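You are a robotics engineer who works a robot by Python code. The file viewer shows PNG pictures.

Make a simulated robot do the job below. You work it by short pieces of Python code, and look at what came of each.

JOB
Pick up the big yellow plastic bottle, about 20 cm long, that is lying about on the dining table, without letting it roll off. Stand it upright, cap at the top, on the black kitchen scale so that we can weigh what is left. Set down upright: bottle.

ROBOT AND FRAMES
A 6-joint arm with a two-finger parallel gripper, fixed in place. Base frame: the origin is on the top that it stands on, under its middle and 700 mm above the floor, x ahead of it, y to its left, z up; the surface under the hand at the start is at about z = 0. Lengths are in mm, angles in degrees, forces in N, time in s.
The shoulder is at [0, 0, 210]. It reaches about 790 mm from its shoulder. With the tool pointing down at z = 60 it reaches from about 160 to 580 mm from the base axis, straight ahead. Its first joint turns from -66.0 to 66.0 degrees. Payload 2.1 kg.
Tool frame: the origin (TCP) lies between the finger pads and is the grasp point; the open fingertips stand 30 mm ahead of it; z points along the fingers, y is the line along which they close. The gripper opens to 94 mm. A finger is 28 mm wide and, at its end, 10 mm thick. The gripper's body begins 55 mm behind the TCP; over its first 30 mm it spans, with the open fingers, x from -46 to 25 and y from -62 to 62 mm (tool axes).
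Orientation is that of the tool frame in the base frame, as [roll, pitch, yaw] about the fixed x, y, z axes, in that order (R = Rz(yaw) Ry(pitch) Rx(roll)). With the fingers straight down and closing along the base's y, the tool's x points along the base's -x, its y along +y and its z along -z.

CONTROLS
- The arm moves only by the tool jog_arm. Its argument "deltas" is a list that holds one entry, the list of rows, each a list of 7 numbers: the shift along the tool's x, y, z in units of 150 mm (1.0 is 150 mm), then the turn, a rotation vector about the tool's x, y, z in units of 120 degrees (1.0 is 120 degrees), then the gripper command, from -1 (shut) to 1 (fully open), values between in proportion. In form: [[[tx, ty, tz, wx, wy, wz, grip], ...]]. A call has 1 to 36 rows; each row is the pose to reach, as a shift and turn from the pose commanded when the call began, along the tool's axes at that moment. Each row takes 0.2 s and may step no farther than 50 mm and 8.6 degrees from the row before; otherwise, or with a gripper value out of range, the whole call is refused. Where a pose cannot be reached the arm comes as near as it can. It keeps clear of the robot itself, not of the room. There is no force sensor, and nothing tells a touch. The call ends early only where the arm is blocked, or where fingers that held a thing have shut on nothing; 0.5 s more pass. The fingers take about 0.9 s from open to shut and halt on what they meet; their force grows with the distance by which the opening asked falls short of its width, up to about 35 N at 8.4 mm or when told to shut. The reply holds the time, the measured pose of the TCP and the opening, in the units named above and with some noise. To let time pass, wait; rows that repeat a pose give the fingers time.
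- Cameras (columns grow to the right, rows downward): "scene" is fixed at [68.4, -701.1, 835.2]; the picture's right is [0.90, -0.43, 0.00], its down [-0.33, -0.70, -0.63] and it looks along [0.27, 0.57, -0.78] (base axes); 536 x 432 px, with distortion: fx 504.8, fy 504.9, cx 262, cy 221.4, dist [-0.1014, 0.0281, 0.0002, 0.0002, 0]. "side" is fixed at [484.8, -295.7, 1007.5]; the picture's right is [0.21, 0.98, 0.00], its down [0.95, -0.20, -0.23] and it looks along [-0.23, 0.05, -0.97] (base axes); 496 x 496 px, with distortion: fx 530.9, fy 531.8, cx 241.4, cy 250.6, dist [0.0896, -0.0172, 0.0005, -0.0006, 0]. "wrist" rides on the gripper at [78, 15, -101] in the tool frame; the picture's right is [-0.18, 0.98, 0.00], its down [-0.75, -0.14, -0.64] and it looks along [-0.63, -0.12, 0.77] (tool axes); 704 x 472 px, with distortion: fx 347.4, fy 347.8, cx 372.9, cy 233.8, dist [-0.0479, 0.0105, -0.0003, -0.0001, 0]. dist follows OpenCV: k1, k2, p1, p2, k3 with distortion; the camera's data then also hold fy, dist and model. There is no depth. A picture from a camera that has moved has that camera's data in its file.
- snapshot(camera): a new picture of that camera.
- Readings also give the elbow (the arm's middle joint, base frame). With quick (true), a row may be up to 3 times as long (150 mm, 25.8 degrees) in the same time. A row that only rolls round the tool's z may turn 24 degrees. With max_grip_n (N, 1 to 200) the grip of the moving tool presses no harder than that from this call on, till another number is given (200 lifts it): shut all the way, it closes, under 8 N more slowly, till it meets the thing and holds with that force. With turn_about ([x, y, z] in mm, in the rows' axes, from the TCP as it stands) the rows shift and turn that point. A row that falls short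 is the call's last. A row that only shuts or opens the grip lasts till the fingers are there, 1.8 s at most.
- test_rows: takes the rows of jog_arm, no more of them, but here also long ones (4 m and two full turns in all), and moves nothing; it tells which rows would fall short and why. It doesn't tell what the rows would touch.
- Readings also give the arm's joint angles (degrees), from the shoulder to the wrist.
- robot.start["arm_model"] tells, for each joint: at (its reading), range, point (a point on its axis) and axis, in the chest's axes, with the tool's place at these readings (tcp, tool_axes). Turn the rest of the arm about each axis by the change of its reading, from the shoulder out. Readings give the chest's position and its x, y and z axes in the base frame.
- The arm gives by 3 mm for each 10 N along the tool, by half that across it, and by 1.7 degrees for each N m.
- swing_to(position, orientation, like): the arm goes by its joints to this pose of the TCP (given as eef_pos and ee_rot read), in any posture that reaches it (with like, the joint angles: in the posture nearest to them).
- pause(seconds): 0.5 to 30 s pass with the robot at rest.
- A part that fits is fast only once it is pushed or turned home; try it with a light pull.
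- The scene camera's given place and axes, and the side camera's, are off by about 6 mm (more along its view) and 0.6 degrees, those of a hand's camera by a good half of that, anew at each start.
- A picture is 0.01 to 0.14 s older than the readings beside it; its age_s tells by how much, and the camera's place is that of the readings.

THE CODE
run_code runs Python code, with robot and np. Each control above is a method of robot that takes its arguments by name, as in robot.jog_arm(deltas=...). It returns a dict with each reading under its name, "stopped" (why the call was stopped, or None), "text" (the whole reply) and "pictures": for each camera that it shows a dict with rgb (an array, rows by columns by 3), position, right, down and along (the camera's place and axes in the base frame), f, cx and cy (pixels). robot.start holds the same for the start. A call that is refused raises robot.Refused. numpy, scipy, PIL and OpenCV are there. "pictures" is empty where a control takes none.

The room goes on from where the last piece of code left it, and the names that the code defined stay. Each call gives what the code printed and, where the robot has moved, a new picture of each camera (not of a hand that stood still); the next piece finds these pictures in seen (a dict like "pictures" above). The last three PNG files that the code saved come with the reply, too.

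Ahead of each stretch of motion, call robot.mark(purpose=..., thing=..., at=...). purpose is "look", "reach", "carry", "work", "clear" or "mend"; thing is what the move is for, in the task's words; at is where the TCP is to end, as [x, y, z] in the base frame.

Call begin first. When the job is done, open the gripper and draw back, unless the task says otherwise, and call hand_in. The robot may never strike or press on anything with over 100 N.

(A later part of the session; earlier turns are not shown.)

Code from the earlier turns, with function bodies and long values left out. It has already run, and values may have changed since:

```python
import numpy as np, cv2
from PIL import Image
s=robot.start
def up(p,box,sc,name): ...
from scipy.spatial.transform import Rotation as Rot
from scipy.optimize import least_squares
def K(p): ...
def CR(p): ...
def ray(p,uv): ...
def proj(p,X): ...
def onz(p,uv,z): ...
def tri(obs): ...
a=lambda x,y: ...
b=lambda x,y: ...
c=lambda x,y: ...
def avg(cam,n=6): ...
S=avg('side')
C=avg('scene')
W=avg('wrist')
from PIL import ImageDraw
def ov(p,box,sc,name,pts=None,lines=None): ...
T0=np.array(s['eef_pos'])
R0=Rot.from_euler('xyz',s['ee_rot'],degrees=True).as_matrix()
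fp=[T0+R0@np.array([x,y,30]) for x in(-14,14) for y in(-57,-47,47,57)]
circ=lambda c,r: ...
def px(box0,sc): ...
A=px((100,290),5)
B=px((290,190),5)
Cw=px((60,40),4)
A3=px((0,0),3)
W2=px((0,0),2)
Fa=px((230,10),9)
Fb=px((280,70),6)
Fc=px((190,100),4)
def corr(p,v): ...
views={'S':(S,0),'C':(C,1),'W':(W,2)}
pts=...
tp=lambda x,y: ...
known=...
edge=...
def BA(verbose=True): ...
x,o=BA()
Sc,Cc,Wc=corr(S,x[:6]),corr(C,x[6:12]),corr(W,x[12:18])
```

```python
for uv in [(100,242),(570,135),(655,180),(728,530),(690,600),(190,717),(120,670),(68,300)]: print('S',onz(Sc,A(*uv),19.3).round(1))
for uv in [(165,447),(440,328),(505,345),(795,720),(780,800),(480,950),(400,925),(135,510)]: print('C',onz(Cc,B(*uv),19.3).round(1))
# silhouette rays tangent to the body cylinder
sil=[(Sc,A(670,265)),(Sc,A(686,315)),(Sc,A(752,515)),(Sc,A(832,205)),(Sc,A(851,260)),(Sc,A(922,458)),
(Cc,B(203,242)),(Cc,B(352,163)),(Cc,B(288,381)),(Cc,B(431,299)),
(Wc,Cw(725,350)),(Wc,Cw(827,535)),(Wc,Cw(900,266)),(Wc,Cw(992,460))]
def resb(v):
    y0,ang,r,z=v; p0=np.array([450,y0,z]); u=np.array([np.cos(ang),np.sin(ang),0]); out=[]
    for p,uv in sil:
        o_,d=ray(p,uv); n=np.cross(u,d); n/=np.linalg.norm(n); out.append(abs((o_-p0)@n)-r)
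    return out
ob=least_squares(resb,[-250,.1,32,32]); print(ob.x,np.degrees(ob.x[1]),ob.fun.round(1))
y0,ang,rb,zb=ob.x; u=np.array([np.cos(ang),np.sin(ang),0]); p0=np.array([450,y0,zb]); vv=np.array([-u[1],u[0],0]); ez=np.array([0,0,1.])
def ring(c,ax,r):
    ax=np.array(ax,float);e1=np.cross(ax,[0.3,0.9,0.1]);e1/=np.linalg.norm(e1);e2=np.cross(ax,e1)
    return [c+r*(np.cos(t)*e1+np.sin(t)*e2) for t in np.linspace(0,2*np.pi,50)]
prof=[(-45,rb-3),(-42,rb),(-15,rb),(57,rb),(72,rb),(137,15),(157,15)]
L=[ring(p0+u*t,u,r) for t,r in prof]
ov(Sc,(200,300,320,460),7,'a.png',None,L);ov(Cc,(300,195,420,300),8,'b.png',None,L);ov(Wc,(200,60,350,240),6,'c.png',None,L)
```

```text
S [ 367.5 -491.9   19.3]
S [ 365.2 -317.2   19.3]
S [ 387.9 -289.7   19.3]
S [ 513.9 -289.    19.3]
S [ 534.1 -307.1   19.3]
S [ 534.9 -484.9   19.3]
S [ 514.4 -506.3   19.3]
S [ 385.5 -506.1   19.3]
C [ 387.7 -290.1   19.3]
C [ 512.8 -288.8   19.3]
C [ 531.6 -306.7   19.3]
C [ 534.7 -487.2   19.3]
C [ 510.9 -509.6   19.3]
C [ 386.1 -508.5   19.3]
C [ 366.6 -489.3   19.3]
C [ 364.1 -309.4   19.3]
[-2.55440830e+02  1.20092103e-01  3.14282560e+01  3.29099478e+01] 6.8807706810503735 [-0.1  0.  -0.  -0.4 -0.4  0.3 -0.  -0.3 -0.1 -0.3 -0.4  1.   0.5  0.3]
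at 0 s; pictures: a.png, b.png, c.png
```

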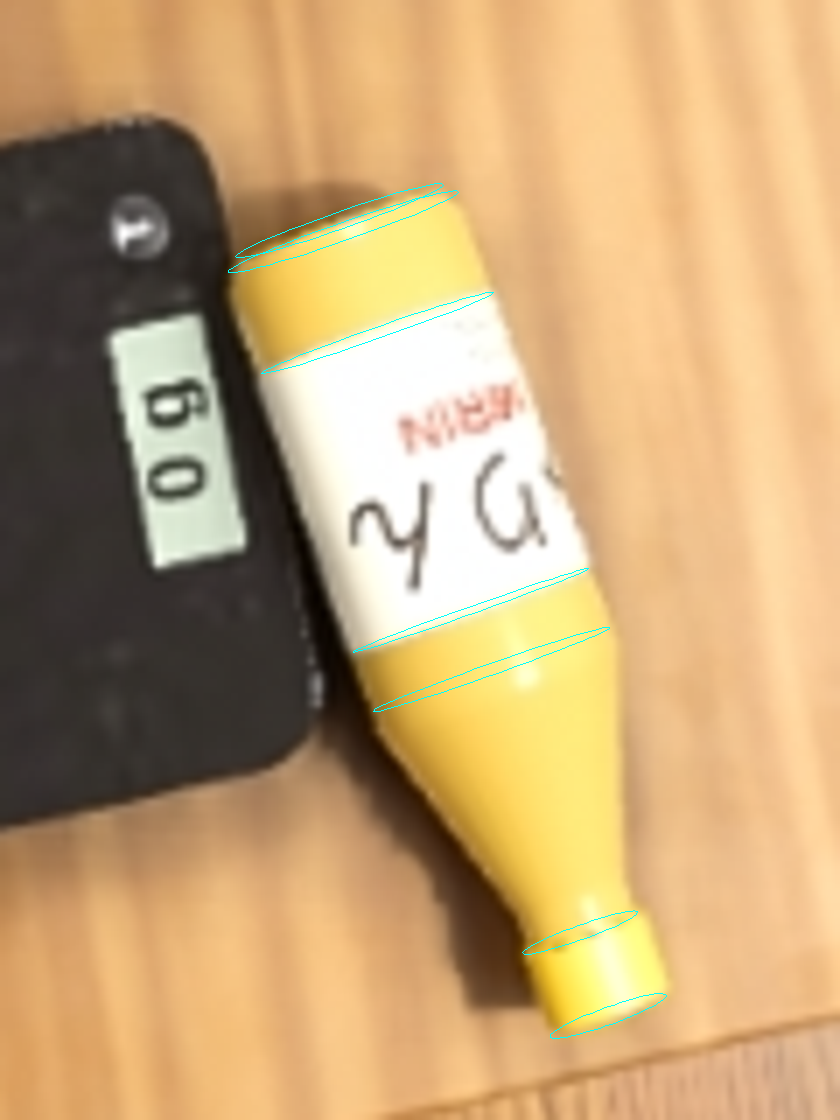

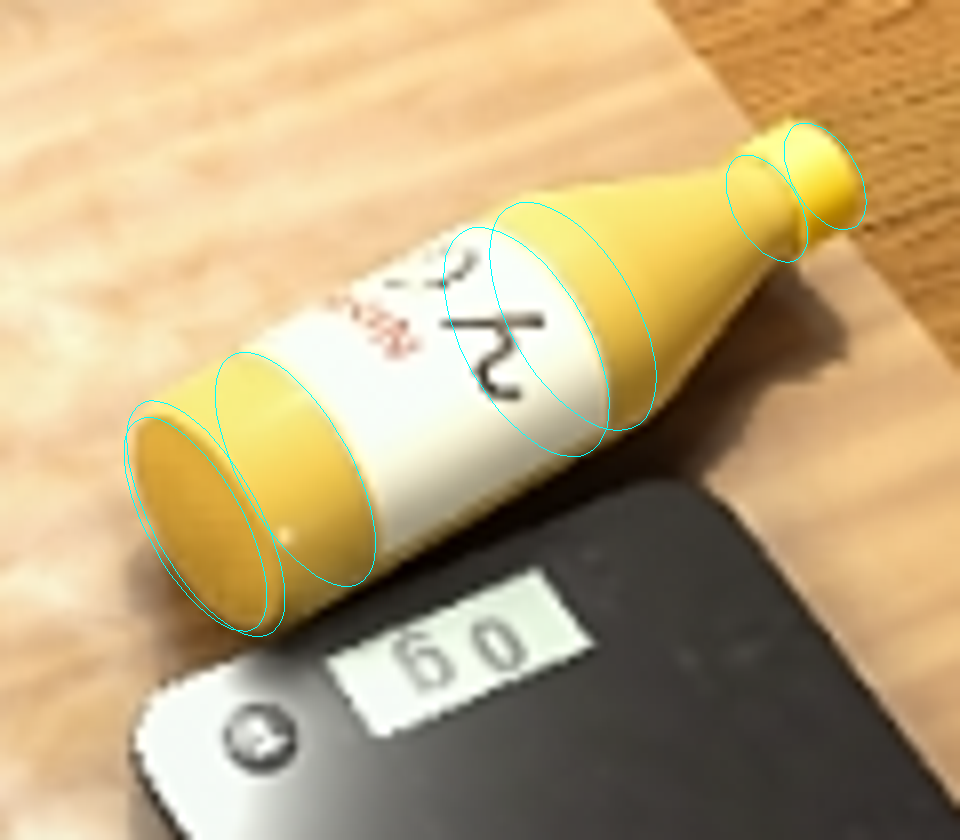

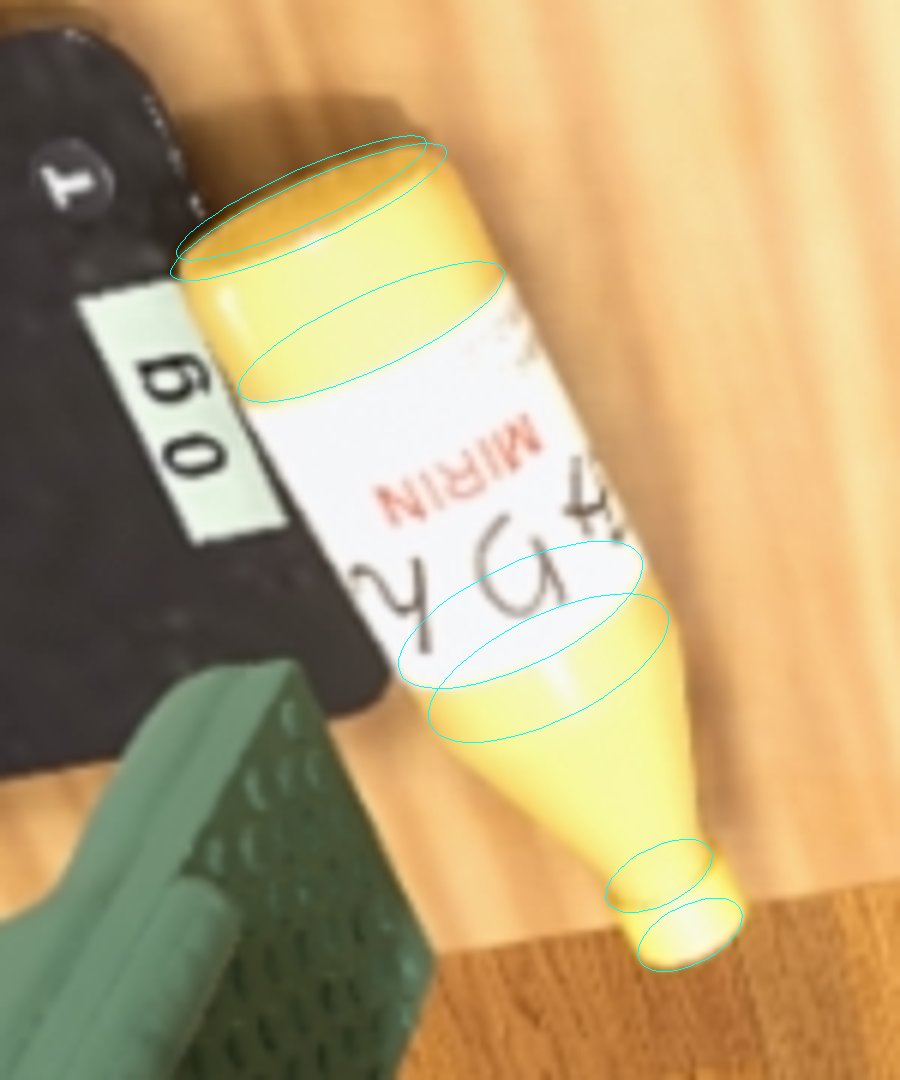

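```python
from scipy.spatial.transform import Slerp
zb=31.6; p0=np.array([450,y0,zb]); tbase=-42.5
cmdT=T0.copy(); cmdR=R0.copy()
def rows_for(poses,T=None,R=None):
    T=cmdT if T is None else T; R=cmdR if R is None else R
    out=[]
    for P,Q,w in poses:
        out.append([float(z) for z in np.r_[R.T@(P-T)/150, np.degrees(Rot.from_matrix(R.T@Q).as_rotvec())/120, np.clip(w/94*2-1,-1,1)]])
    return [out]
def grasp(t,th,ps,d):
    th,ps=np.radians([th,ps]); n=np.sin(ps)*vv+np.cos(ps)*ez
    z=-(np.sin(th)*u+np.cos(th)*n); y=np.cos(ps)*vv-np.sin(ps)*ez; xx=np.cross(y,z)
    R=np.c_[xx,y,z]; G=p0+u*t
    return G-z*(30-d),R,G
def tips(T,R,w): return np.array([T+R@np.array([x_,sg*(w/2+k),30]) for sg in(-1,1) for x_ in(-14,14) for k in (0,10)])
for t,th in [(50,10),(52,12),(52,14),(52,17)]:
    T,R,G=grasp(t,th,12,13); wr=T-R[:,2]*196
    print(t,th,T.round(1),np.hypot(*wr[:2]).round(1)); print(robot.test_rows(deltas=rows_for([(T-70*R[:,2],R,86),(T,R,86)]))['text'])
T,R,G=grasp(52,12,12,13)
print(tips(T,R,86).round(1)); print(tips(T,R,61).round(1))
print('cup',tri([(Sc,A3(334,812)),(Cc,A3(928,1163))]))
print('boom plate',tri([(Sc,A3(116,159)),(Cc,A3(355,1054))]),tri([(Sc,A3(223,141)),(Cc,A3(319,938))]))
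Xc=tri([(Sc,A3(1185,435)),(Cc,A3(645,18))]);print('cam housing',Xc,R0.T@(Xc[0]-T0))
print([ (R0.T@(onz(Sc,A3(*q),z_)-T0)).round() for q in [(1165,394),(1212,393),(1158,478)] for z_ in (480,500)])
```

```text
50 10 [ 502.2 -245.6   48. ] 568.2
every row is in reach
52 12 [ 504.7 -245.4   47.9] 576.5
every row is in reach
52 14 [ 505.3 -245.3   47.7] 583.1
would fall short: row 1 (row 1: the arm is stretched; short by 3.0 mm and 0.0 degrees; another posture of the arm reaches the last pose)
52 17 [ 506.2 -245.3   47.5] 593.0
would fall short: row 1 (row 1: the arm is stretched; short by 31.0 mm and 2.0 degrees; another posture of the arm reaches the last pose)
[[ 518.  -292.9   25.3]
 [ 519.1 -302.6   27.3]
 [ 490.6 -295.    30.9]
 [ 491.8 -304.7   33. ]
 [ 507.9 -209.4    7.4]
 [ 506.7 -199.7    5.3]
 [ 480.6 -211.4   13.1]
 [ 479.4 -201.7   11. ]]
[[ 516.5 -280.7   22.7]
 [ 517.7 -290.4   24.7]
 [ 489.2 -282.8   28.4]
 [ 490.3 -292.5   30.4]
 [ 509.4 -221.5   10. ]
 [ 508.2 -211.8    7.9]
 [ 482.  -223.6   15.7]
 [ 480.8 -213.9   13.6]]
cup (array([ 252.3, -478.9,   69. ]), [array([ 0., -0.]), array([0., 0.])])
boom plate (array([  27.8, -462.3,  382.6]), [array([ 0.1, -0.3]), array([0.4, 0.2])]) (array([  28. , -416.6,  383.1]), [array([ 0.1, -0.2]), array([0.3, 0.1])])
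cam housing (array([285.5, -86.9, 489.2]), [array([-0.,  0.]), array([-0., -0.])]) [  85.17753003   12.94868248 -109.8       ]
[array([ 105.,   14., -101.]), array([  97.,    6., -121.]), array([ 102.,   30., -101.]), array([  94.,   22., -121.]), array([  75.,    3., -101.]), array([  68.,   -4., -121.])]
at 0 s; pictures: scene, wrist, side
```

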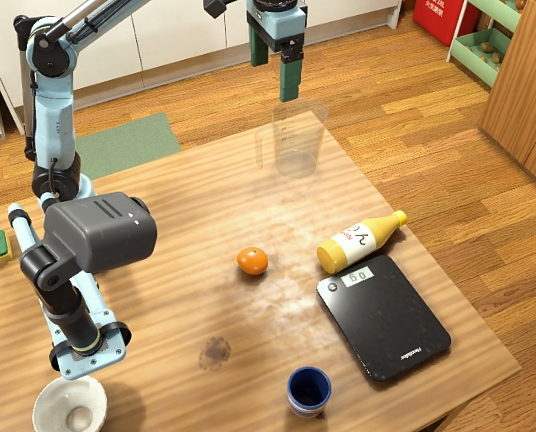

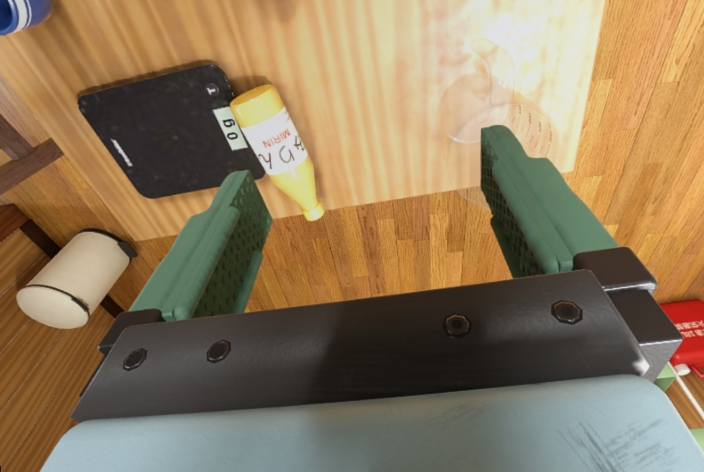

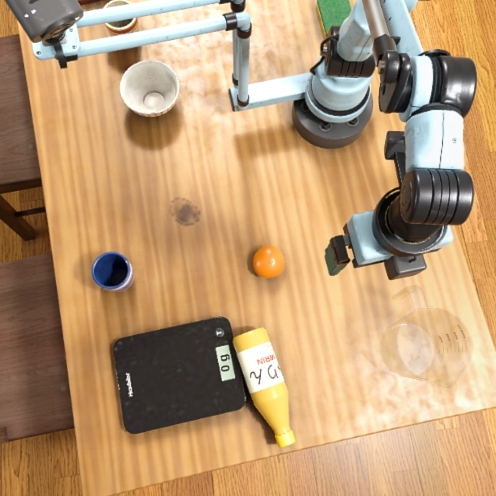

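```python
from math import comb
def bez(cp,s_): 
    n=len(cp)-1; return sum(comb(n,i)*s_**i*(1-s_)**(n-i)*np.array(cp[i],float) for i in range(n+1))
def arcpath(cp):
    ss=np.linspace(0,1,400);X=np.array([bez(cp,k) for k in ss]);L=np.r_[0,np.cumsum(np.linalg.norm(np.diff(X,axis=0),axis=1))]
    return lambda f:bez(cp,np.interp(f*L[-1],L,ss))
ease=lambda f:.5-.5*np.cos(np.pi*np.clip(f,0,1))
def slerp(Ra,Rb,f): return Ra@Rot.from_rotvec(Rot.from_matrix(Ra.T@Rb).as_rotvec()*np.clip(f,0,1)).as_matrix()
def steps(poses,T,R):
    o=[]
    for P,Q,w in poses:
        o.append((round(float(np.linalg.norm(P-T)),1),round(float(np.degrees(Rot.from_matrix(R.T@Q).magnitude())),1)));T,R=P,Q
    return o
def go(poses,**kw):
    global cmdT,cmdR,last
    r=robot.jog_arm(deltas=rows_for(poses),**kw); last=r
    cmdT,cmdR=poses[-1][0].copy(),poses[-1][1].copy()
    Rm=Rot.from_euler('xyz',r['ee_rot'],degrees=True).as_matrix()
    print(r['text']); print('stopped',r['stopped'],'err',(np.array(r['eef_pos'])-cmdT).round(1),np.degrees(Rot.from_matrix(Rm@cmdR.T).as_rotvec()).round(2))
    return r
def ik(T,R):
    wr=T-196*R[:,2]; az=np.arctan2(wr[1],wr[0]); r=np.hypot(*wr[:2])-100; h=wr[2]-210; D=np.hypot(r,h)
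    m=np.degrees(np.arctan2(r,h)); hf=np.degrees(np.arccos(min(1,D/500)))
    Q=Rot.from_euler('z',-az).as_matrix()@R; z=Q[:,2]
    j6=np.arccos(z[0]); j5=np.arctan2(z[1],-z[2])
    Bm=Rot.from_euler('x',j5).as_matrix()@Rot.from_euler('y',j6-np.pi/2).as_matrix()@np.diag([-1,1,-1.])
    E=Bm.T@Q
    return np.array([-np.degrees(az),m-hf,m+hf,*np.degrees([j5,j6,np.arctan2(E[1,0],E[0,0])])]).round(1)
print(ik(T0,R0))
tg,th,ps,dd=53,11.5,12,12.5
Tg,Rg,G=grasp(tg,th,ps,dd)
nn=np.sin(np.radians(ps))*vv+np.cos(np.radians(ps))*ez
Tpre=Tg+58*nn
path=arcpath([T0,T0+(Tpre-T0)*np.array([.45,.45,.25]),Tpre+90*nn,Tpre])
N=14
app=[(path(ease(i/N)),slerp(R0,Rg,ease(i/(N-1))),94+(84-94)*ease(i/(N-4))) for i in range(1,N+1)]
app=[(P,Q,94 if i<4 else 84) for i,(P,Q,w) in enumerate(app)]
print(steps(app,T0,R0))
def final_R(phi,th):
    phi,th=np.radians([phi,th]); h=np.array([np.cos(phi),np.sin(phi),0]); z=np.cos(th)*h-np.sin(th)*ez; y=np.cross(ez,h); return np.c_[np.cross(y,z),y,z]
def carry(Tg,Rg,G,Gf,Rf,N=24):
    off=Rg.T@(G-Tg)
    pth=arcpath([G,G+np.array([-5,8,110]),Gf+np.array([5,40,85]),Gf+np.array([0,0,50]),Gf])
    out=[]
    for i in range(1,N+1):
        Q=slerp(Rg,Rf,ease((i-3)/(N-4))); out.append((pth(ease(i/N))-Q@off,Q,0))
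    return out
Rf=final_R(-22,th); Gf=np.array([450,-405,19+tg-tbase+12])
car=carry(Tg,Rg,G,Gf,Rf)
print(steps(car,Tg,Rg))
bpts=np.array(ring(p0+u*tbase,u,rb)+ring(p0+u*78,u,rb)); bl=(bpts-Tg)@Rg
for P,Q,w in car: print(P.round(),ik(P,Q),'low',(bl@Q.T+P)[:,2].min().round(1),'cam',(P+Q@[106,15,-105]).round())
print(Rf@Rg.T@u)
print(robot.test_rows(deltas=rows_for(app[1::2]+[(Tg,Rg,84)]+car+[(car[-1][0]-12*ez,Rf,0)]))['text'])
```

```text
[ 15.1  15.6  60.1   0.   90.  -15.2]
[(4.2, 0.3), (12.5, 0.7), (20.2, 1.2), (26.8, 1.6), (32.1, 1.9), (35.8, 2.0), (37.7, 2.1), (37.7, 2.0), (35.8, 1.9), (32.1, 1.6), (26.8, 1.2), (20.2, 0.7), (12.5, 0.3), (4.2, 0.0)]
[(1.2, 0.0), (3.5, 0.0), (5.8, 0.0), (8.1, 0.6), (10.2, 1.7), (12.1, 2.7), (13.9, 3.7), (15.3, 4.6), (16.5, 5.4), (17.3, 6.1), (17.8, 6.6), (18.0, 7.0), (17.9, 7.1), (17.6, 7.1), (17.0, 7.0), (16.3, 6.6), (15.4, 6.1), (14.3, 5.4), (12.8, 4.6), (10.9, 3.7), (8.7, 2.7), (6.3, 1.7), (3.7, 0.6), (1.2, 0.0)]
[ 506. -245.   50.] [ 20.4  69.1 104.3 -15.9  94.8 -26.7] low 1.4 cam [ 418. -215.  168.]
[ 505. -245.   53.] [ 20.4  68.6 103.9 -15.9  94.8 -26.7] low 4.9 cam [ 418. -215.  171.]
[ 505. -245.   59.] [ 20.4  68.  103.2 -15.9  94.8 -26.7] low 10.7 cam [ 418. -215.  177.]
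[ 504. -245.   67.] [ 20.5  66.4 102.8 -15.7  94.3 -26.6] low 17.8 cam [ 416. -215.  184.]
[ 503. -246.   77.] [ 20.9  63.3 103.  -15.1  92.8 -26.3] low 25.0 cam [ 411. -215.  192.]
[ 500. -249.   89.] [ 21.5  59.2 103.7 -14.2  90.2 -25.9] low 32.2 cam [ 404. -217.  199.]
[ 497. -253.  102.] [ 22.4  54.4 104.7 -12.9  86.8 -25.5] low 39.3 cam [ 394. -220.  205.]
[ 493. -258.  115.] [ 23.7  49.2 105.7 -11.3  82.5 -25.2] low 45.9 cam [ 383. -224.  210.]
[ 489. -266.  129.] [ 25.4  43.9 106.8  -9.1  77.4 -25.2] low 51.9 cam [ 370. -230.  213.]
[ 483. -276.  142.] [ 27.6  38.9 108.   -6.5  71.8 -25.7] low 57.4 cam [ 357. -238.  213.]
[ 477. -287.  154.] [ 30.1  34.4 109.5  -3.1  65.9 -26.8] low 62.2 cam [ 344. -247.  210.]
[ 471. -300.  165.] [ 32.9  30.6 111.3   1.3  59.9 -28.8] low 66.4 cam [ 333. -257.  205.]
[ 464. -315.  174.] [ 36.   27.7 113.6   6.7  54.1 -31.7] low 69.8 cam [ 323. -269.  196.]
[ 458. -330.  180.] [ 39.2  26.1 116.4  13.4  48.9 -35.7] low 72.4 cam [ 316. -281.  185.]
[ 452. -345.  183.] [ 42.4  25.9 119.7  21.2  44.4 -40.7] low 73.8 cam [ 311. -294.  171.]
[ 446. -360.  183.] [ 45.3  27.  123.6  29.8  40.9 -46.4] low 73.1 cam [ 309. -307.  155.]
[ 441. -374.  179.] [ 47.8  29.5 128.   38.6  38.3 -52.3] low 69.7 cam [ 309. -319.  136.]
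[ 438. -386.  170.] [ 49.7  32.9 132.8  46.8  36.3 -57.7] low 63.2 cam [ 311. -329.  115.]
[ 436. -393.  160.] [ 50.9  36.8 137.5  54.   34.8 -62.3] low 54.9 cam [ 314. -335.   95.]
[ 435. -396.  150.] [ 51.5  40.5 141.6  59.8  33.5 -65.9] low 47.0 cam [ 318. -337.   77.]
[ 434. -398.  141.] [ 51.8  43.5 144.8  64.2  32.6 -68.6] low 40.4 cam [ 321. -338.   63.]
[ 434. -398.  135.] [ 51.9  45.6 146.8  66.9  32.  -70.3] low 35.4 cam [ 324. -338.   53.]
[ 434. -399.  131.] [ 51.9  46.6 147.8  67.8  31.9 -70.9] low 32.2 cam [ 325. -338.   48.]
[ 434. -399.  130.] [ 51.9  46.8 148.   67.8  31.9 -70.9] low 31.0 cam [ 325. -338.   47.]
[ 4.42500189e-17 -2.01694739e-17  1.00000000e+00]
every row is in reach
at 0 s; pictures: scene, wrist, side
```

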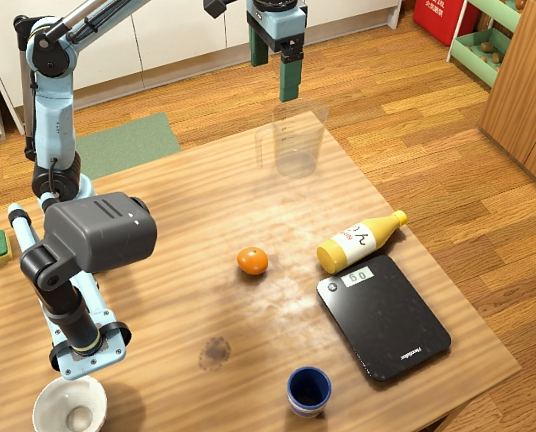

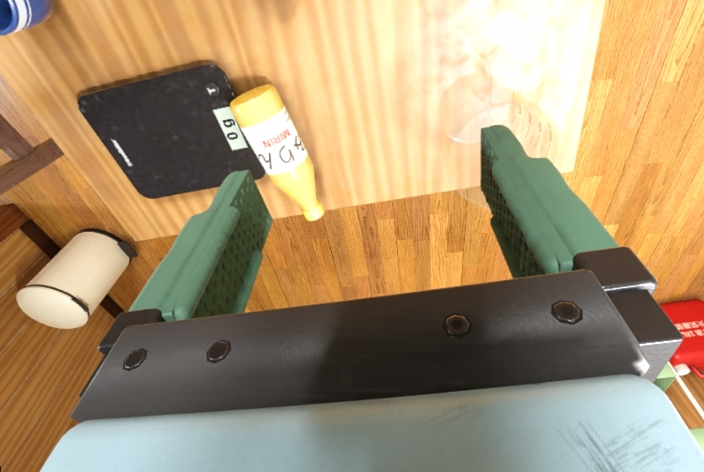

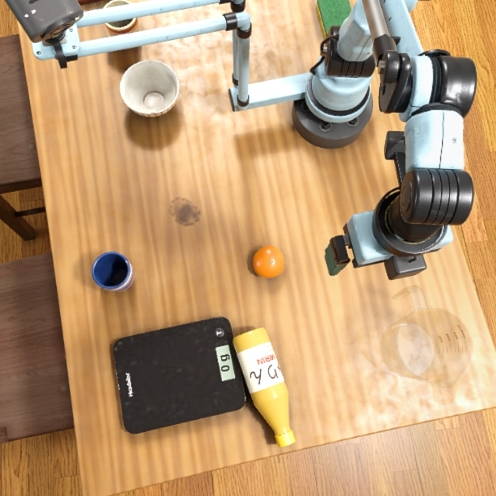

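```python
t_=robot.test_rows(deltas=rows_for(app))['text']; print(t_)
print([ik(P,Q)[1:3] for P,Q,w in app])
if 'every row' in t_:
    robot.mark(purpose='reach',thing='yellow plastic bottle',at=[float(k) for k in Tg.round(1)])
    r=go(app)
```

```text
every row is in reach
[array([16.1, 60.7]), array([17.5, 62.3]), array([19.9, 64.9]), array([23.1, 68.3]), array([27.3, 72.2]), array([32.3, 76.3]), array([37.8, 80.3]), array([43.6, 83.9]), array([49.3, 87.2]), array([54.4, 90. ]), array([58.4, 92.7]), array([61.1, 94.9]), array([62.4, 96.6]), array([62.8, 97.2])]
time_s: 3.2
eef_pos: [504.2, -232.9, 105.6]
ee_rot: [-167.6, -11.1, -175.7]
width: 83.9
joint angles: [19.2, 62.5, 0.0, 97.4, -15.9, 95.0, -25.4]
elbow: [207.9, -73.3, 325.0]
joints allow a turn about the tool's z of: [190.0, -140.0]
chest position: [0.7, -0.7, 208.9]
chest axes: [[1.0, 0.0, 0.0], [0.0, 1.0, 0.0], [0.0, 0.0, 1.0]]
stopped None err [-0.   0.3  0.5] [-0.15 -0.16 -0.13]
at 3 s; pictures: scene, wrist, side
```

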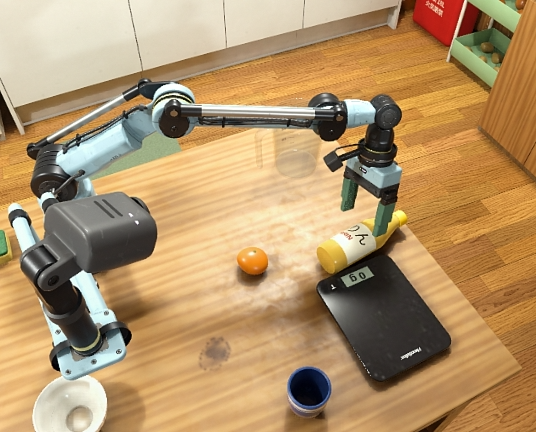

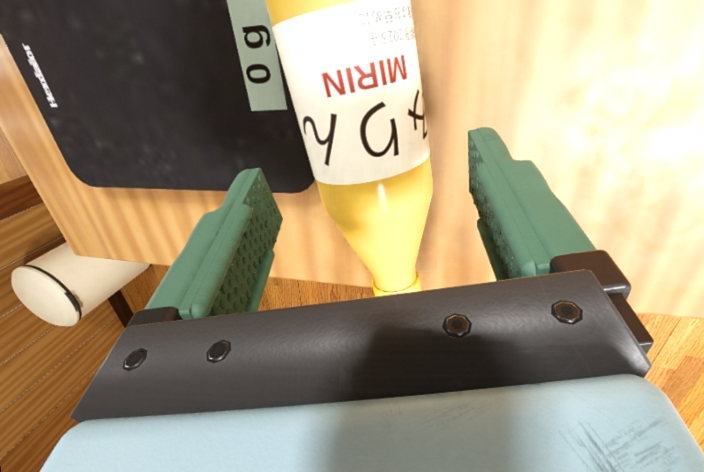

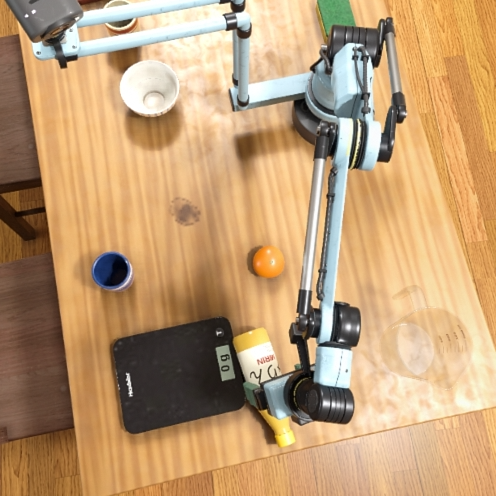

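```python
S1=avg('side',4);C1=avg('scene',4);W1=avg('wrist',4)
T1=np.array(last['eef_pos']);R1=Rot.from_euler('xyz',last['ee_rot'],degrees=True).as_matrix()
prof=[(tbase,rb-3),(-14.5,rb),(57,rb),(78,rb),(137,15),(157,15)]
L=[ring(p0+u*t,u,r) for t,r in prof]
sp=[[420,-324.8,19.3],[420.4,-300.9,19.3],[480.5,-300.9,19.3],[480.5,-324.9,19.3],[451.1,-487.8,19.3],[462,-253.4,64.7]]
out=[[365,-289,19.3],[535,-289,19.3],[535,-400,19.3],[535,-509,19.3],[450,-509,19.3]]
ov(corr(W1,x[12:18]),(200,0,560,310),4,'a.png',np.r_[sp,tips(T1,R1,84)],L+[out])
ov(corr(C1,x[6:12]),(300,170,420,300),9,'b.png',np.r_[sp,tips(T1,R1,84)])
ov(corr(S1,x[0:6]),(200,320,320,460),8,'c.png',np.r_[sp,tips(T1,R1,84)])
```

```text
at 3 s; pictures: a.png, b.png, c.png
```

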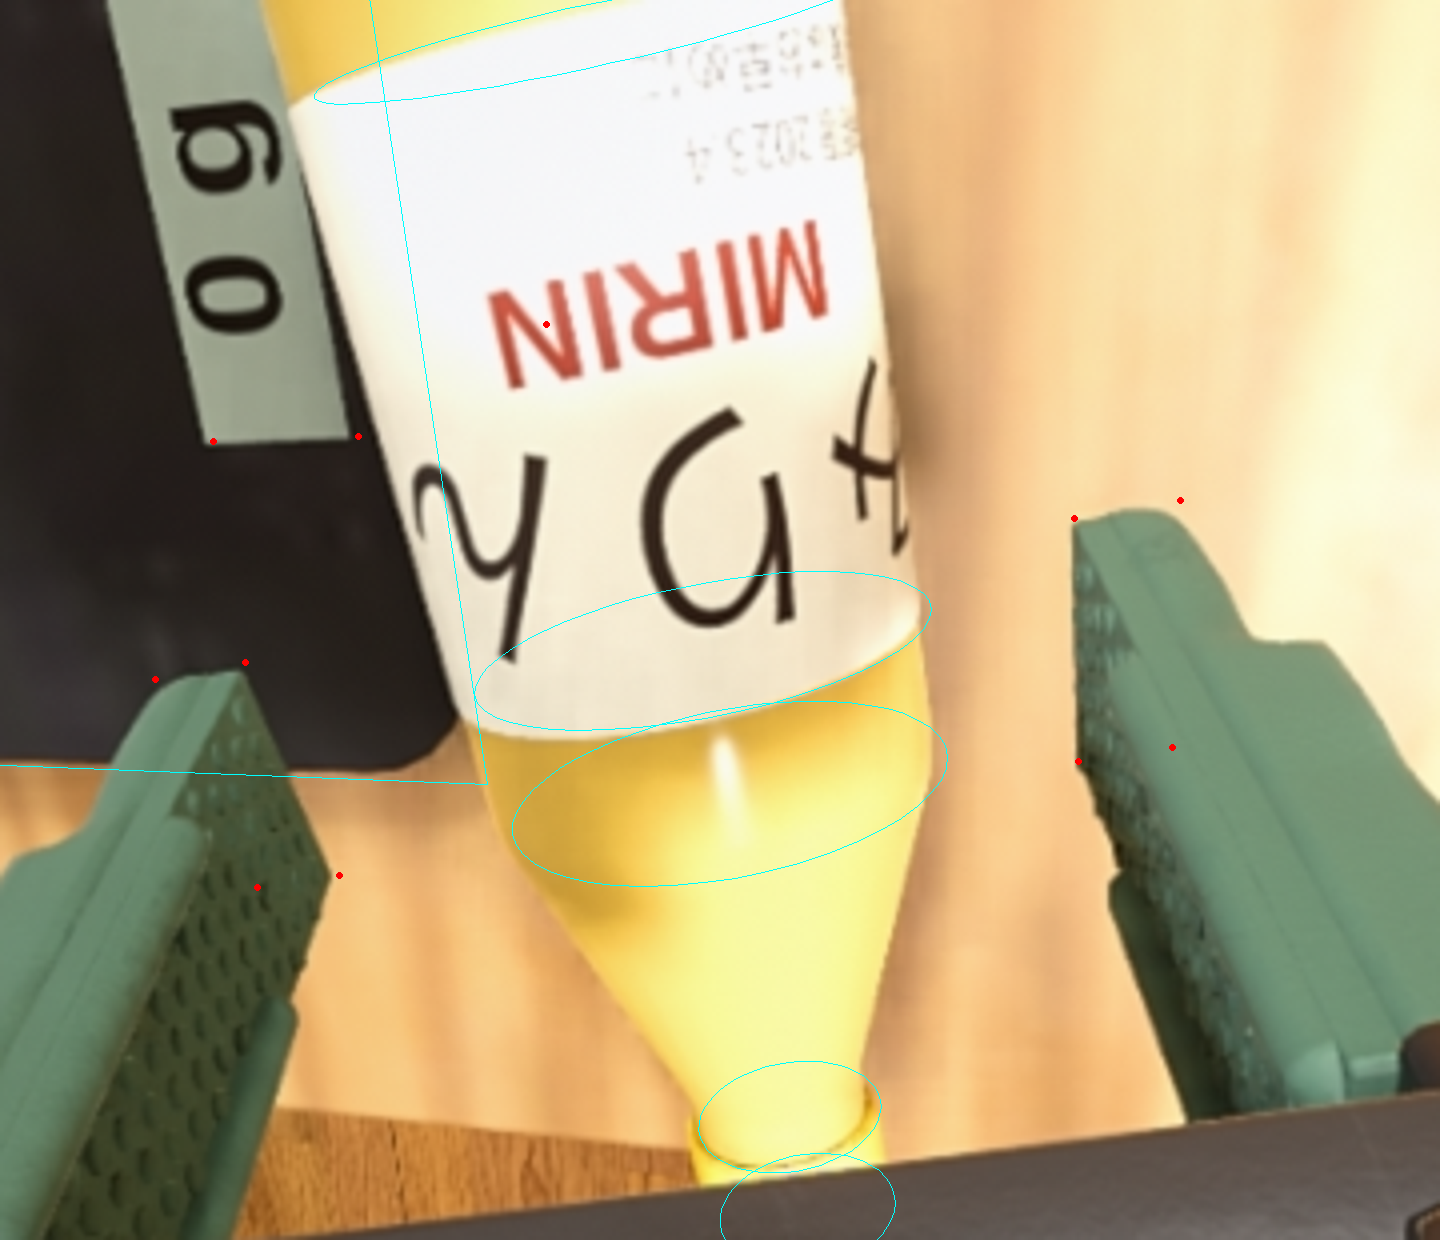

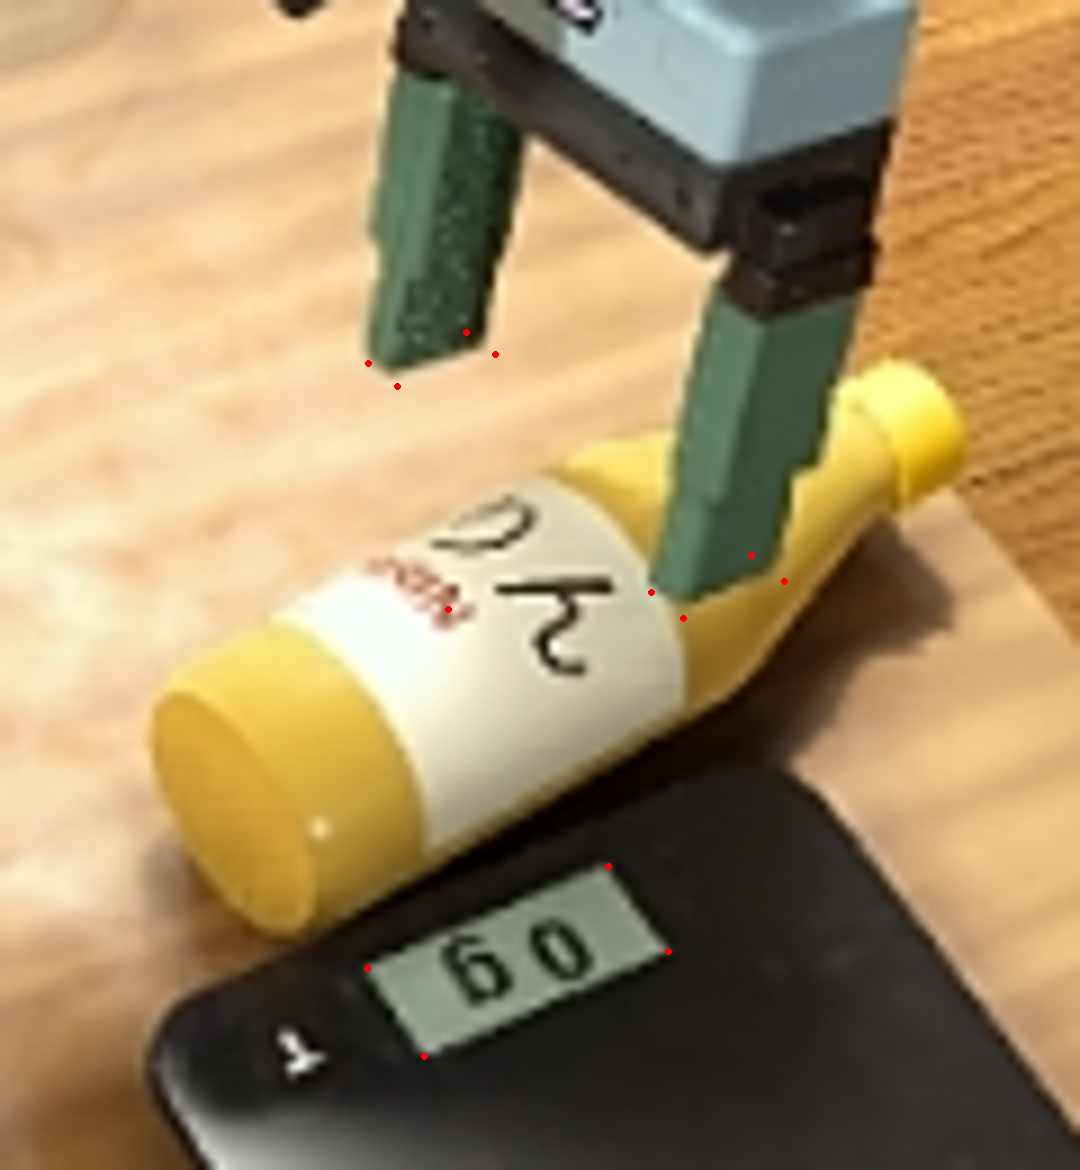

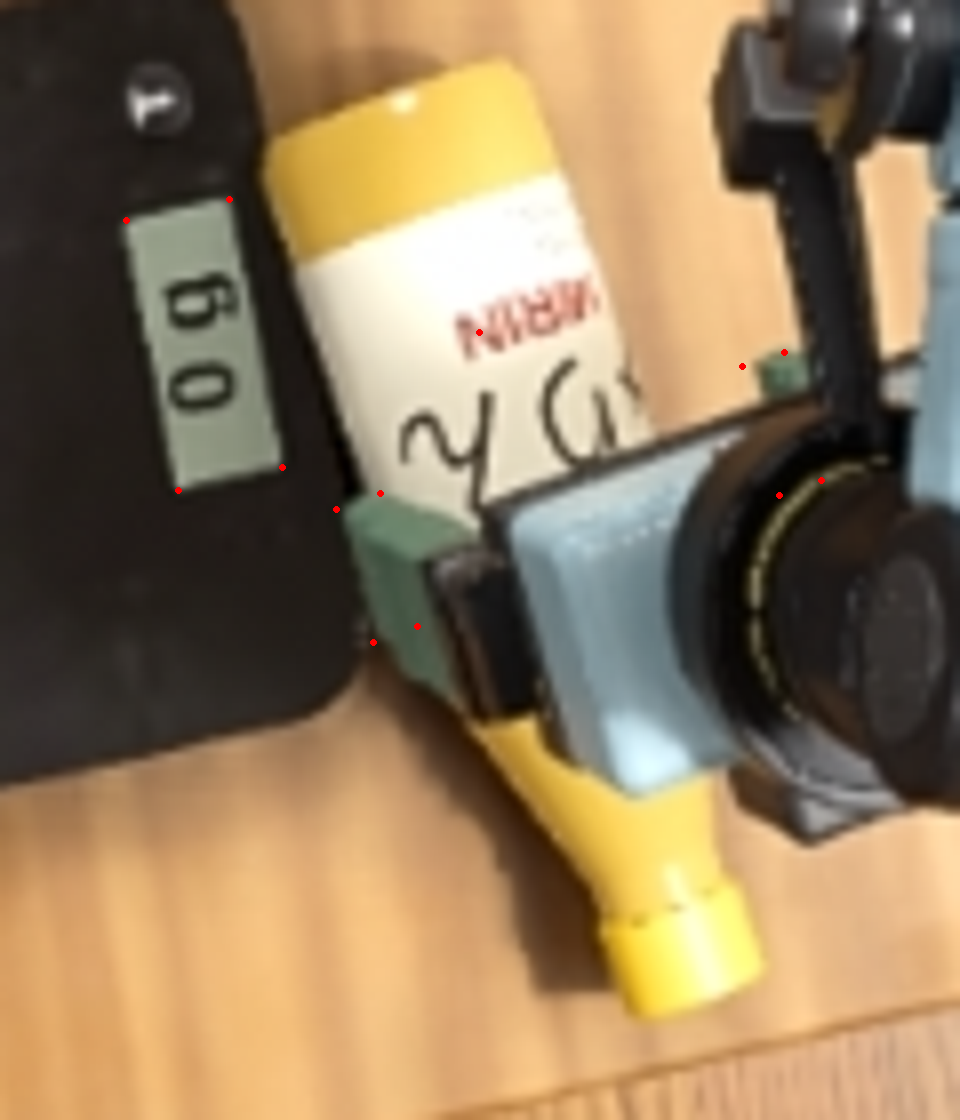

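```python
p0=np.array([450,y0-1.5,31.8])
Tg,Rg,G=grasp(tg,th,ps,13.5)
Ta=cmdT.copy(); N=6
dn=[(Ta+(Tg-Ta)*ease(i/N),Rg,84) for i in range(1,N+1)]+[(Tg,Rg,0)]
print(tips(Tg,Rg,84)[:,2].min(),tips(Tg,Rg,61).round(1)[:2])
robot.mark(purpose='reach',thing='yellow plastic bottle',at=[float(k) for k in Tg.round(1)])
r=go(dn,max_grip_n=30)
```

```text
5.318535860705666 [[ 517.5 -282.2   22.5]
 [ 518.7 -291.9   24.6]]
time_s: 5.9
eef_pos: [505.7, -245.9, 47.2]
ee_rot: [-167.6, -11.1, -175.7]
width: 63.1
joint angles: [20.5, 69.4, 0.0, 104.6, -15.9, 94.6, -26.7]
elbow: [219.3, -82.3, 298.2]
joints allow a turn about the tool's z of: [190.0, -140.0]
chest position: [0.7, -0.7, 208.9]
chest axes: [[1.0, 0.0, 0.0], [0.0, 1.0, 0.0], [0.0, 0.0, 1.0]]
stopped None err [ 0.2  1.  -0.4] [-0.15 -0.16 -0.13]
at 6 s; pictures: scene, wrist, side
```

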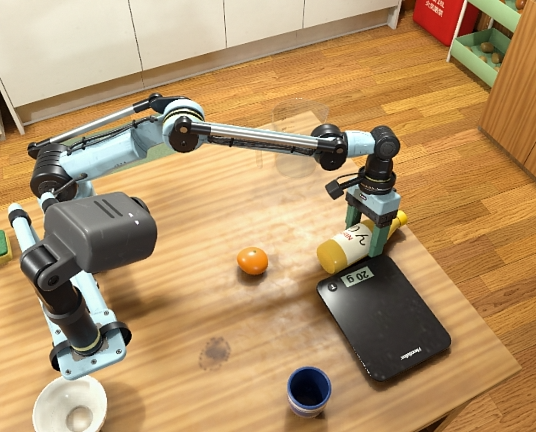

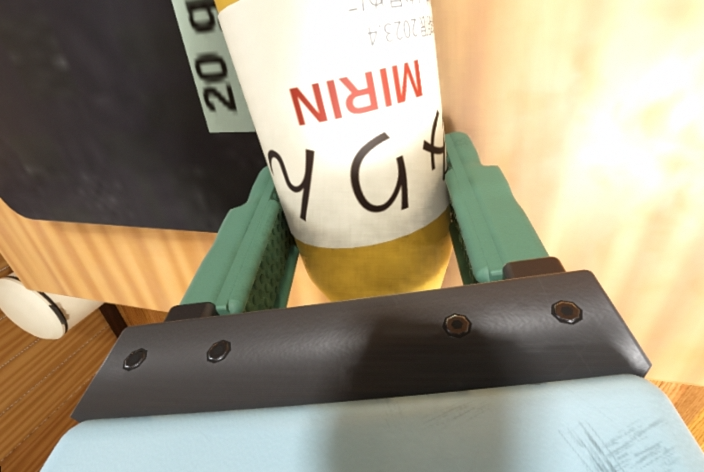

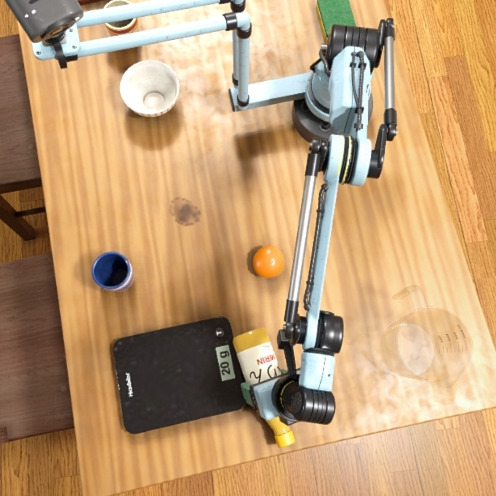

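```python
S2=avg('side',4);C2=avg('scene',4);W2p=avg('wrist',4)
T2=np.array(last['eef_pos']);R2=Rot.from_euler('xyz',last['ee_rot'],degrees=True).as_matrix()
rb=32
prof=[(tbase,rb-3),(-14.5,rb),(57,rb),(78,rb),(137,15.5),(157,15.5)]
L=[ring(p0+u*t,u,r) for t,r in prof]
L0=[np.array(l)+[0,1.5,1.1] for l in L]
ov(corr(W2p,x[12:18]),(170,0,530,310),4,'a.png',np.r_[sp,tips(T2,R2,63.1)],L+[out])
ov(corr(C2,x[6:12]),(300,170,420,300),9,'b.png',np.r_[sp,tips(T2,R2,63.1)],L0)
ov(corr(S2,x[0:6]),(200,320,320,460),8,'c.png',np.r_[sp,tips(T2,R2,63.1)],L0)
```

```text
at 6 s; pictures: a.png, b.png, c.png
```

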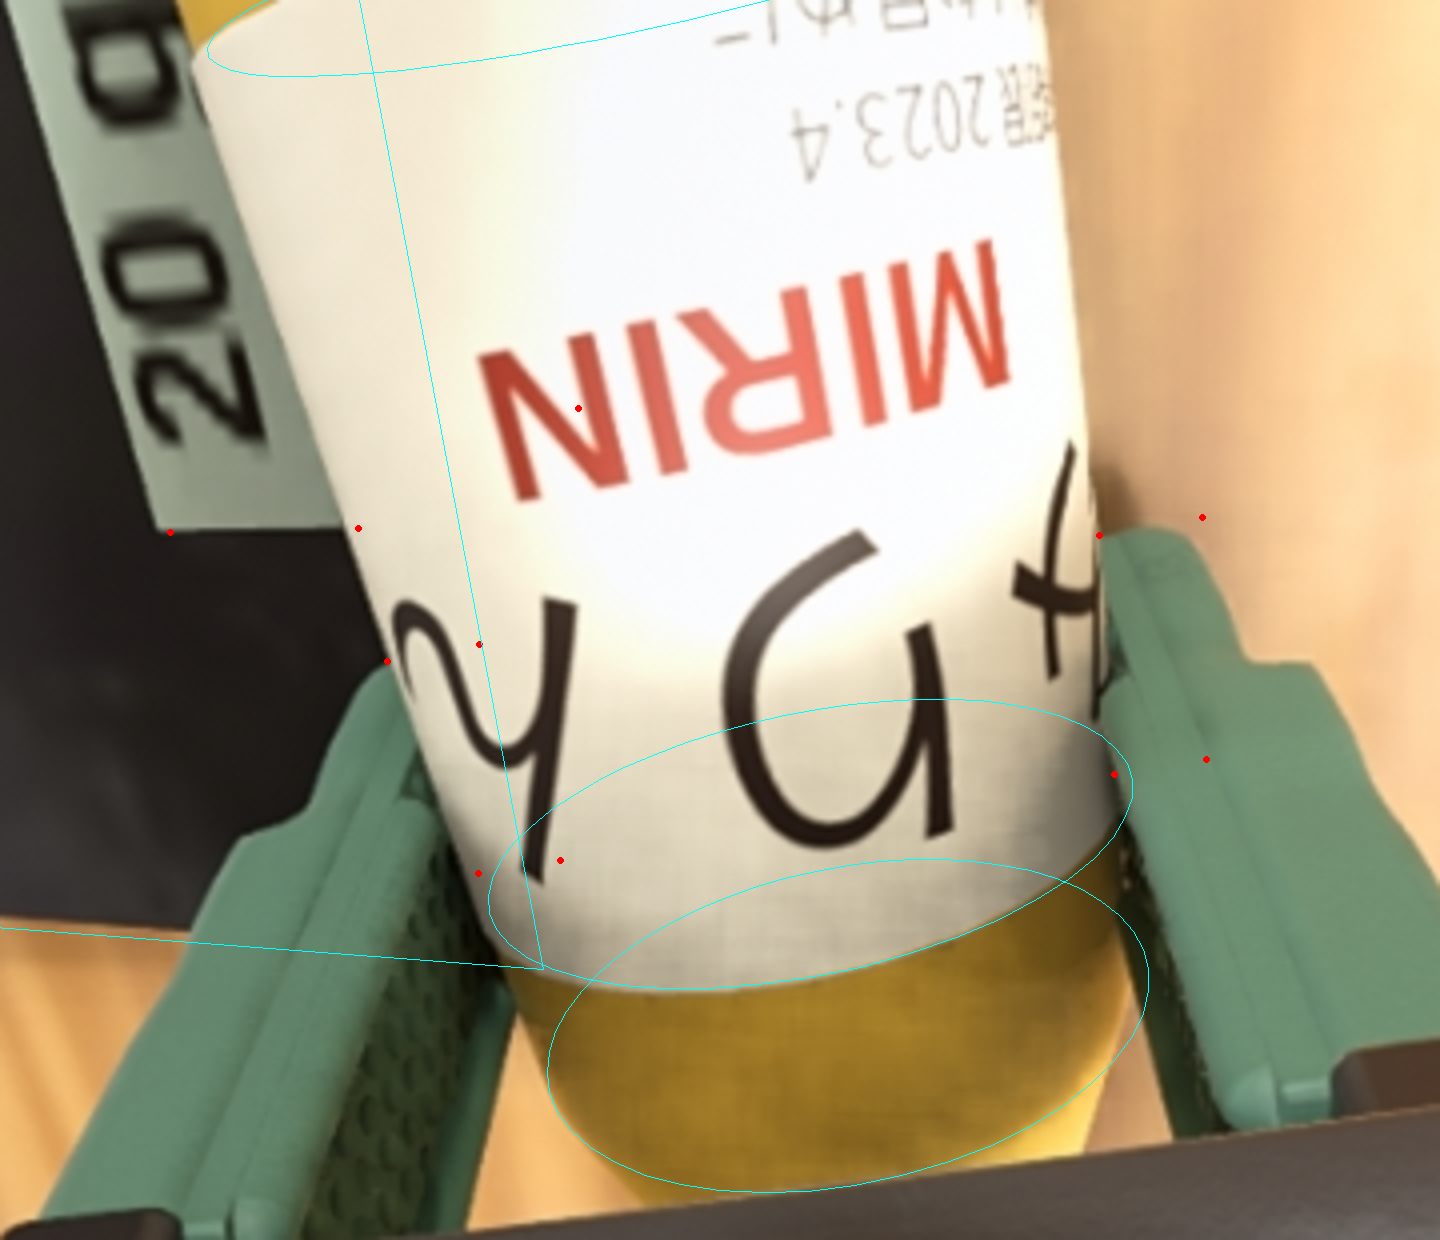

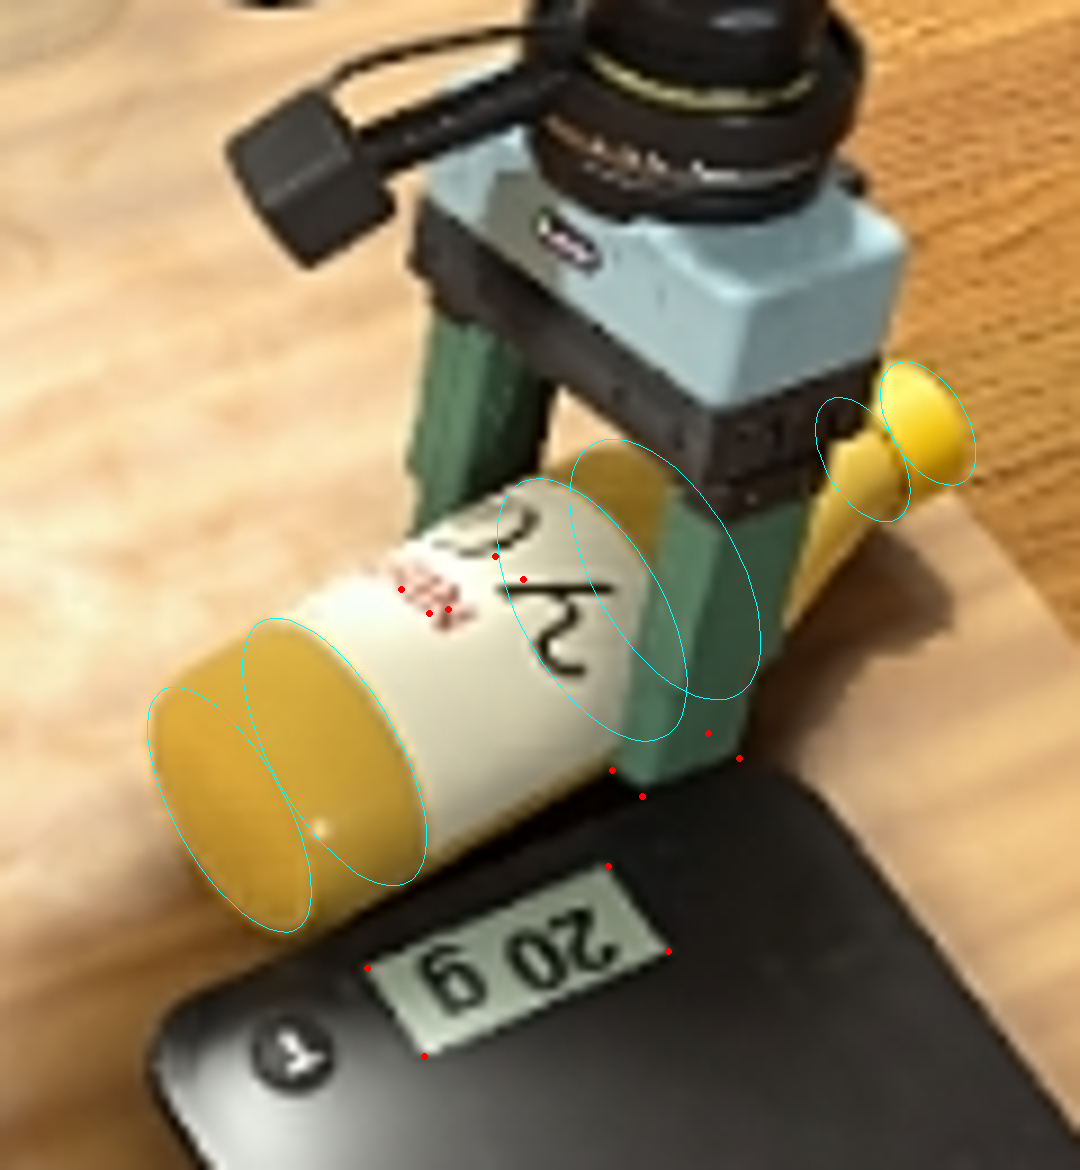

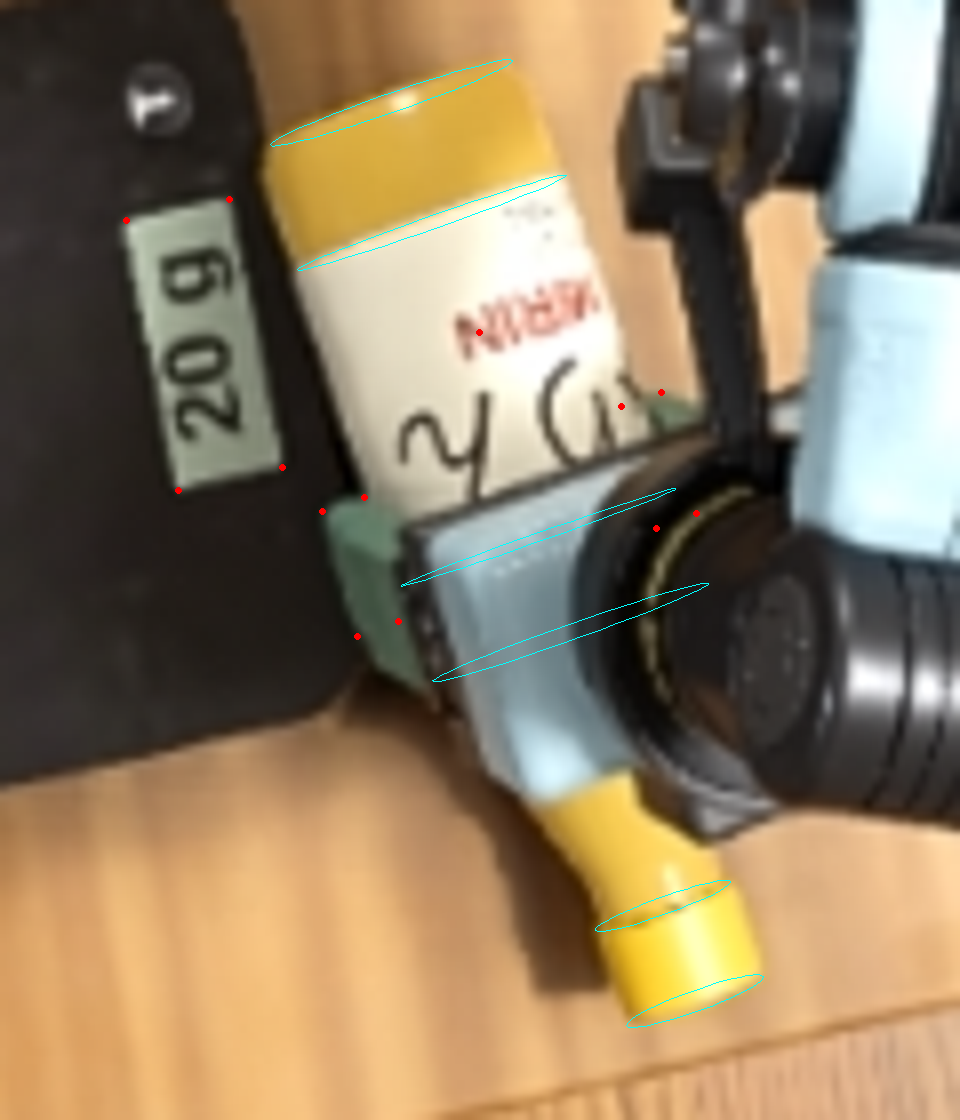

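```python
def carry(Tg,Rg,G,Gf,Rf,N=25):
    off=Rg.T@(G-Tg)
    pth=arcpath([G,G+np.array([-8,22,140]),Gf+np.array([5,50,85]),Gf+np.array([0,0,50]),Gf])
    out=[]
    for i in range(1,N+1):
        Q=slerp(Rg,Rf,ease((i-4)/(N-5))); out.append((pth(ease(i/N))-Q@off,Q,0))
    return out
hover=13
Rf=final_R(-22,th); Gf=np.array([450,-405,19+tg-tbase+hover])
car=carry(Tg,Rg,G,Gf,Rf)
print(np.max(steps(car,Tg,Rg),0))
bpts=np.array(ring(p0+u*tbase,u,rb)+ring(p0+u*78,u,rb)); bl=(bpts-Tg)@Rg
print([(int(P[1]),int(P[2]),int((bl@Q.T+P)[:,2].min())) for P,Q,w in car])
t_=robot.test_rows(deltas=rows_for(car))['text']; print(t_)
if 'every row' in t_:
    robot.mark(purpose='carry',thing='yellow plastic bottle',at=[float(k) for k in (car[-1][0]-hover*ez).round(1)])
    r=go(car)
```

```text
[18.3  7.1]
[(-246, 48, 0), (-246, 52, 4), (-245, 57, 10), (-244, 65, 17), (-244, 75, 26), (-244, 87, 35), (-246, 100, 44), (-249, 114, 52), (-254, 129, 60), (-262, 144, 67), (-272, 158, 73), (-284, 170, 78), (-298, 179, 81), (-314, 186, 82), (-330, 189, 82), (-346, 189, 80), (-362, 186, 76), (-375, 179, 70), (-385, 170, 63), (-392, 159, 55), (-396, 149, 47), (-398, 141, 41), (-398, 135, 36), (-398, 131, 33), (-398, 130, 31)]
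every row is in reach
time_s: 11.2
eef_pos: [436.5, -399.2, 130.9]
ee_rot: [179.5, 78.5, 157.3]
width: 63.0
joint angles: [51.8, 46.9, 0.0, 147.4, 67.5, 31.7, -70.5]
elbow: [113.9, -142.1, 382.6]
joints allow a turn about the tool's z of: [240.0, -100.0]
chest position: [0.7, -0.7, 208.9]
chest axes: [[1.0, 0.0, -0.0001], [0.0, 1.0, 0.0001], [0.0001, -0.0001, 1.0]]
stopped None err [ 1.5 -0.3  0.1] [ 0.09 -0.04 -0.21]
at 11 s; pictures: scene, wrist, side
```

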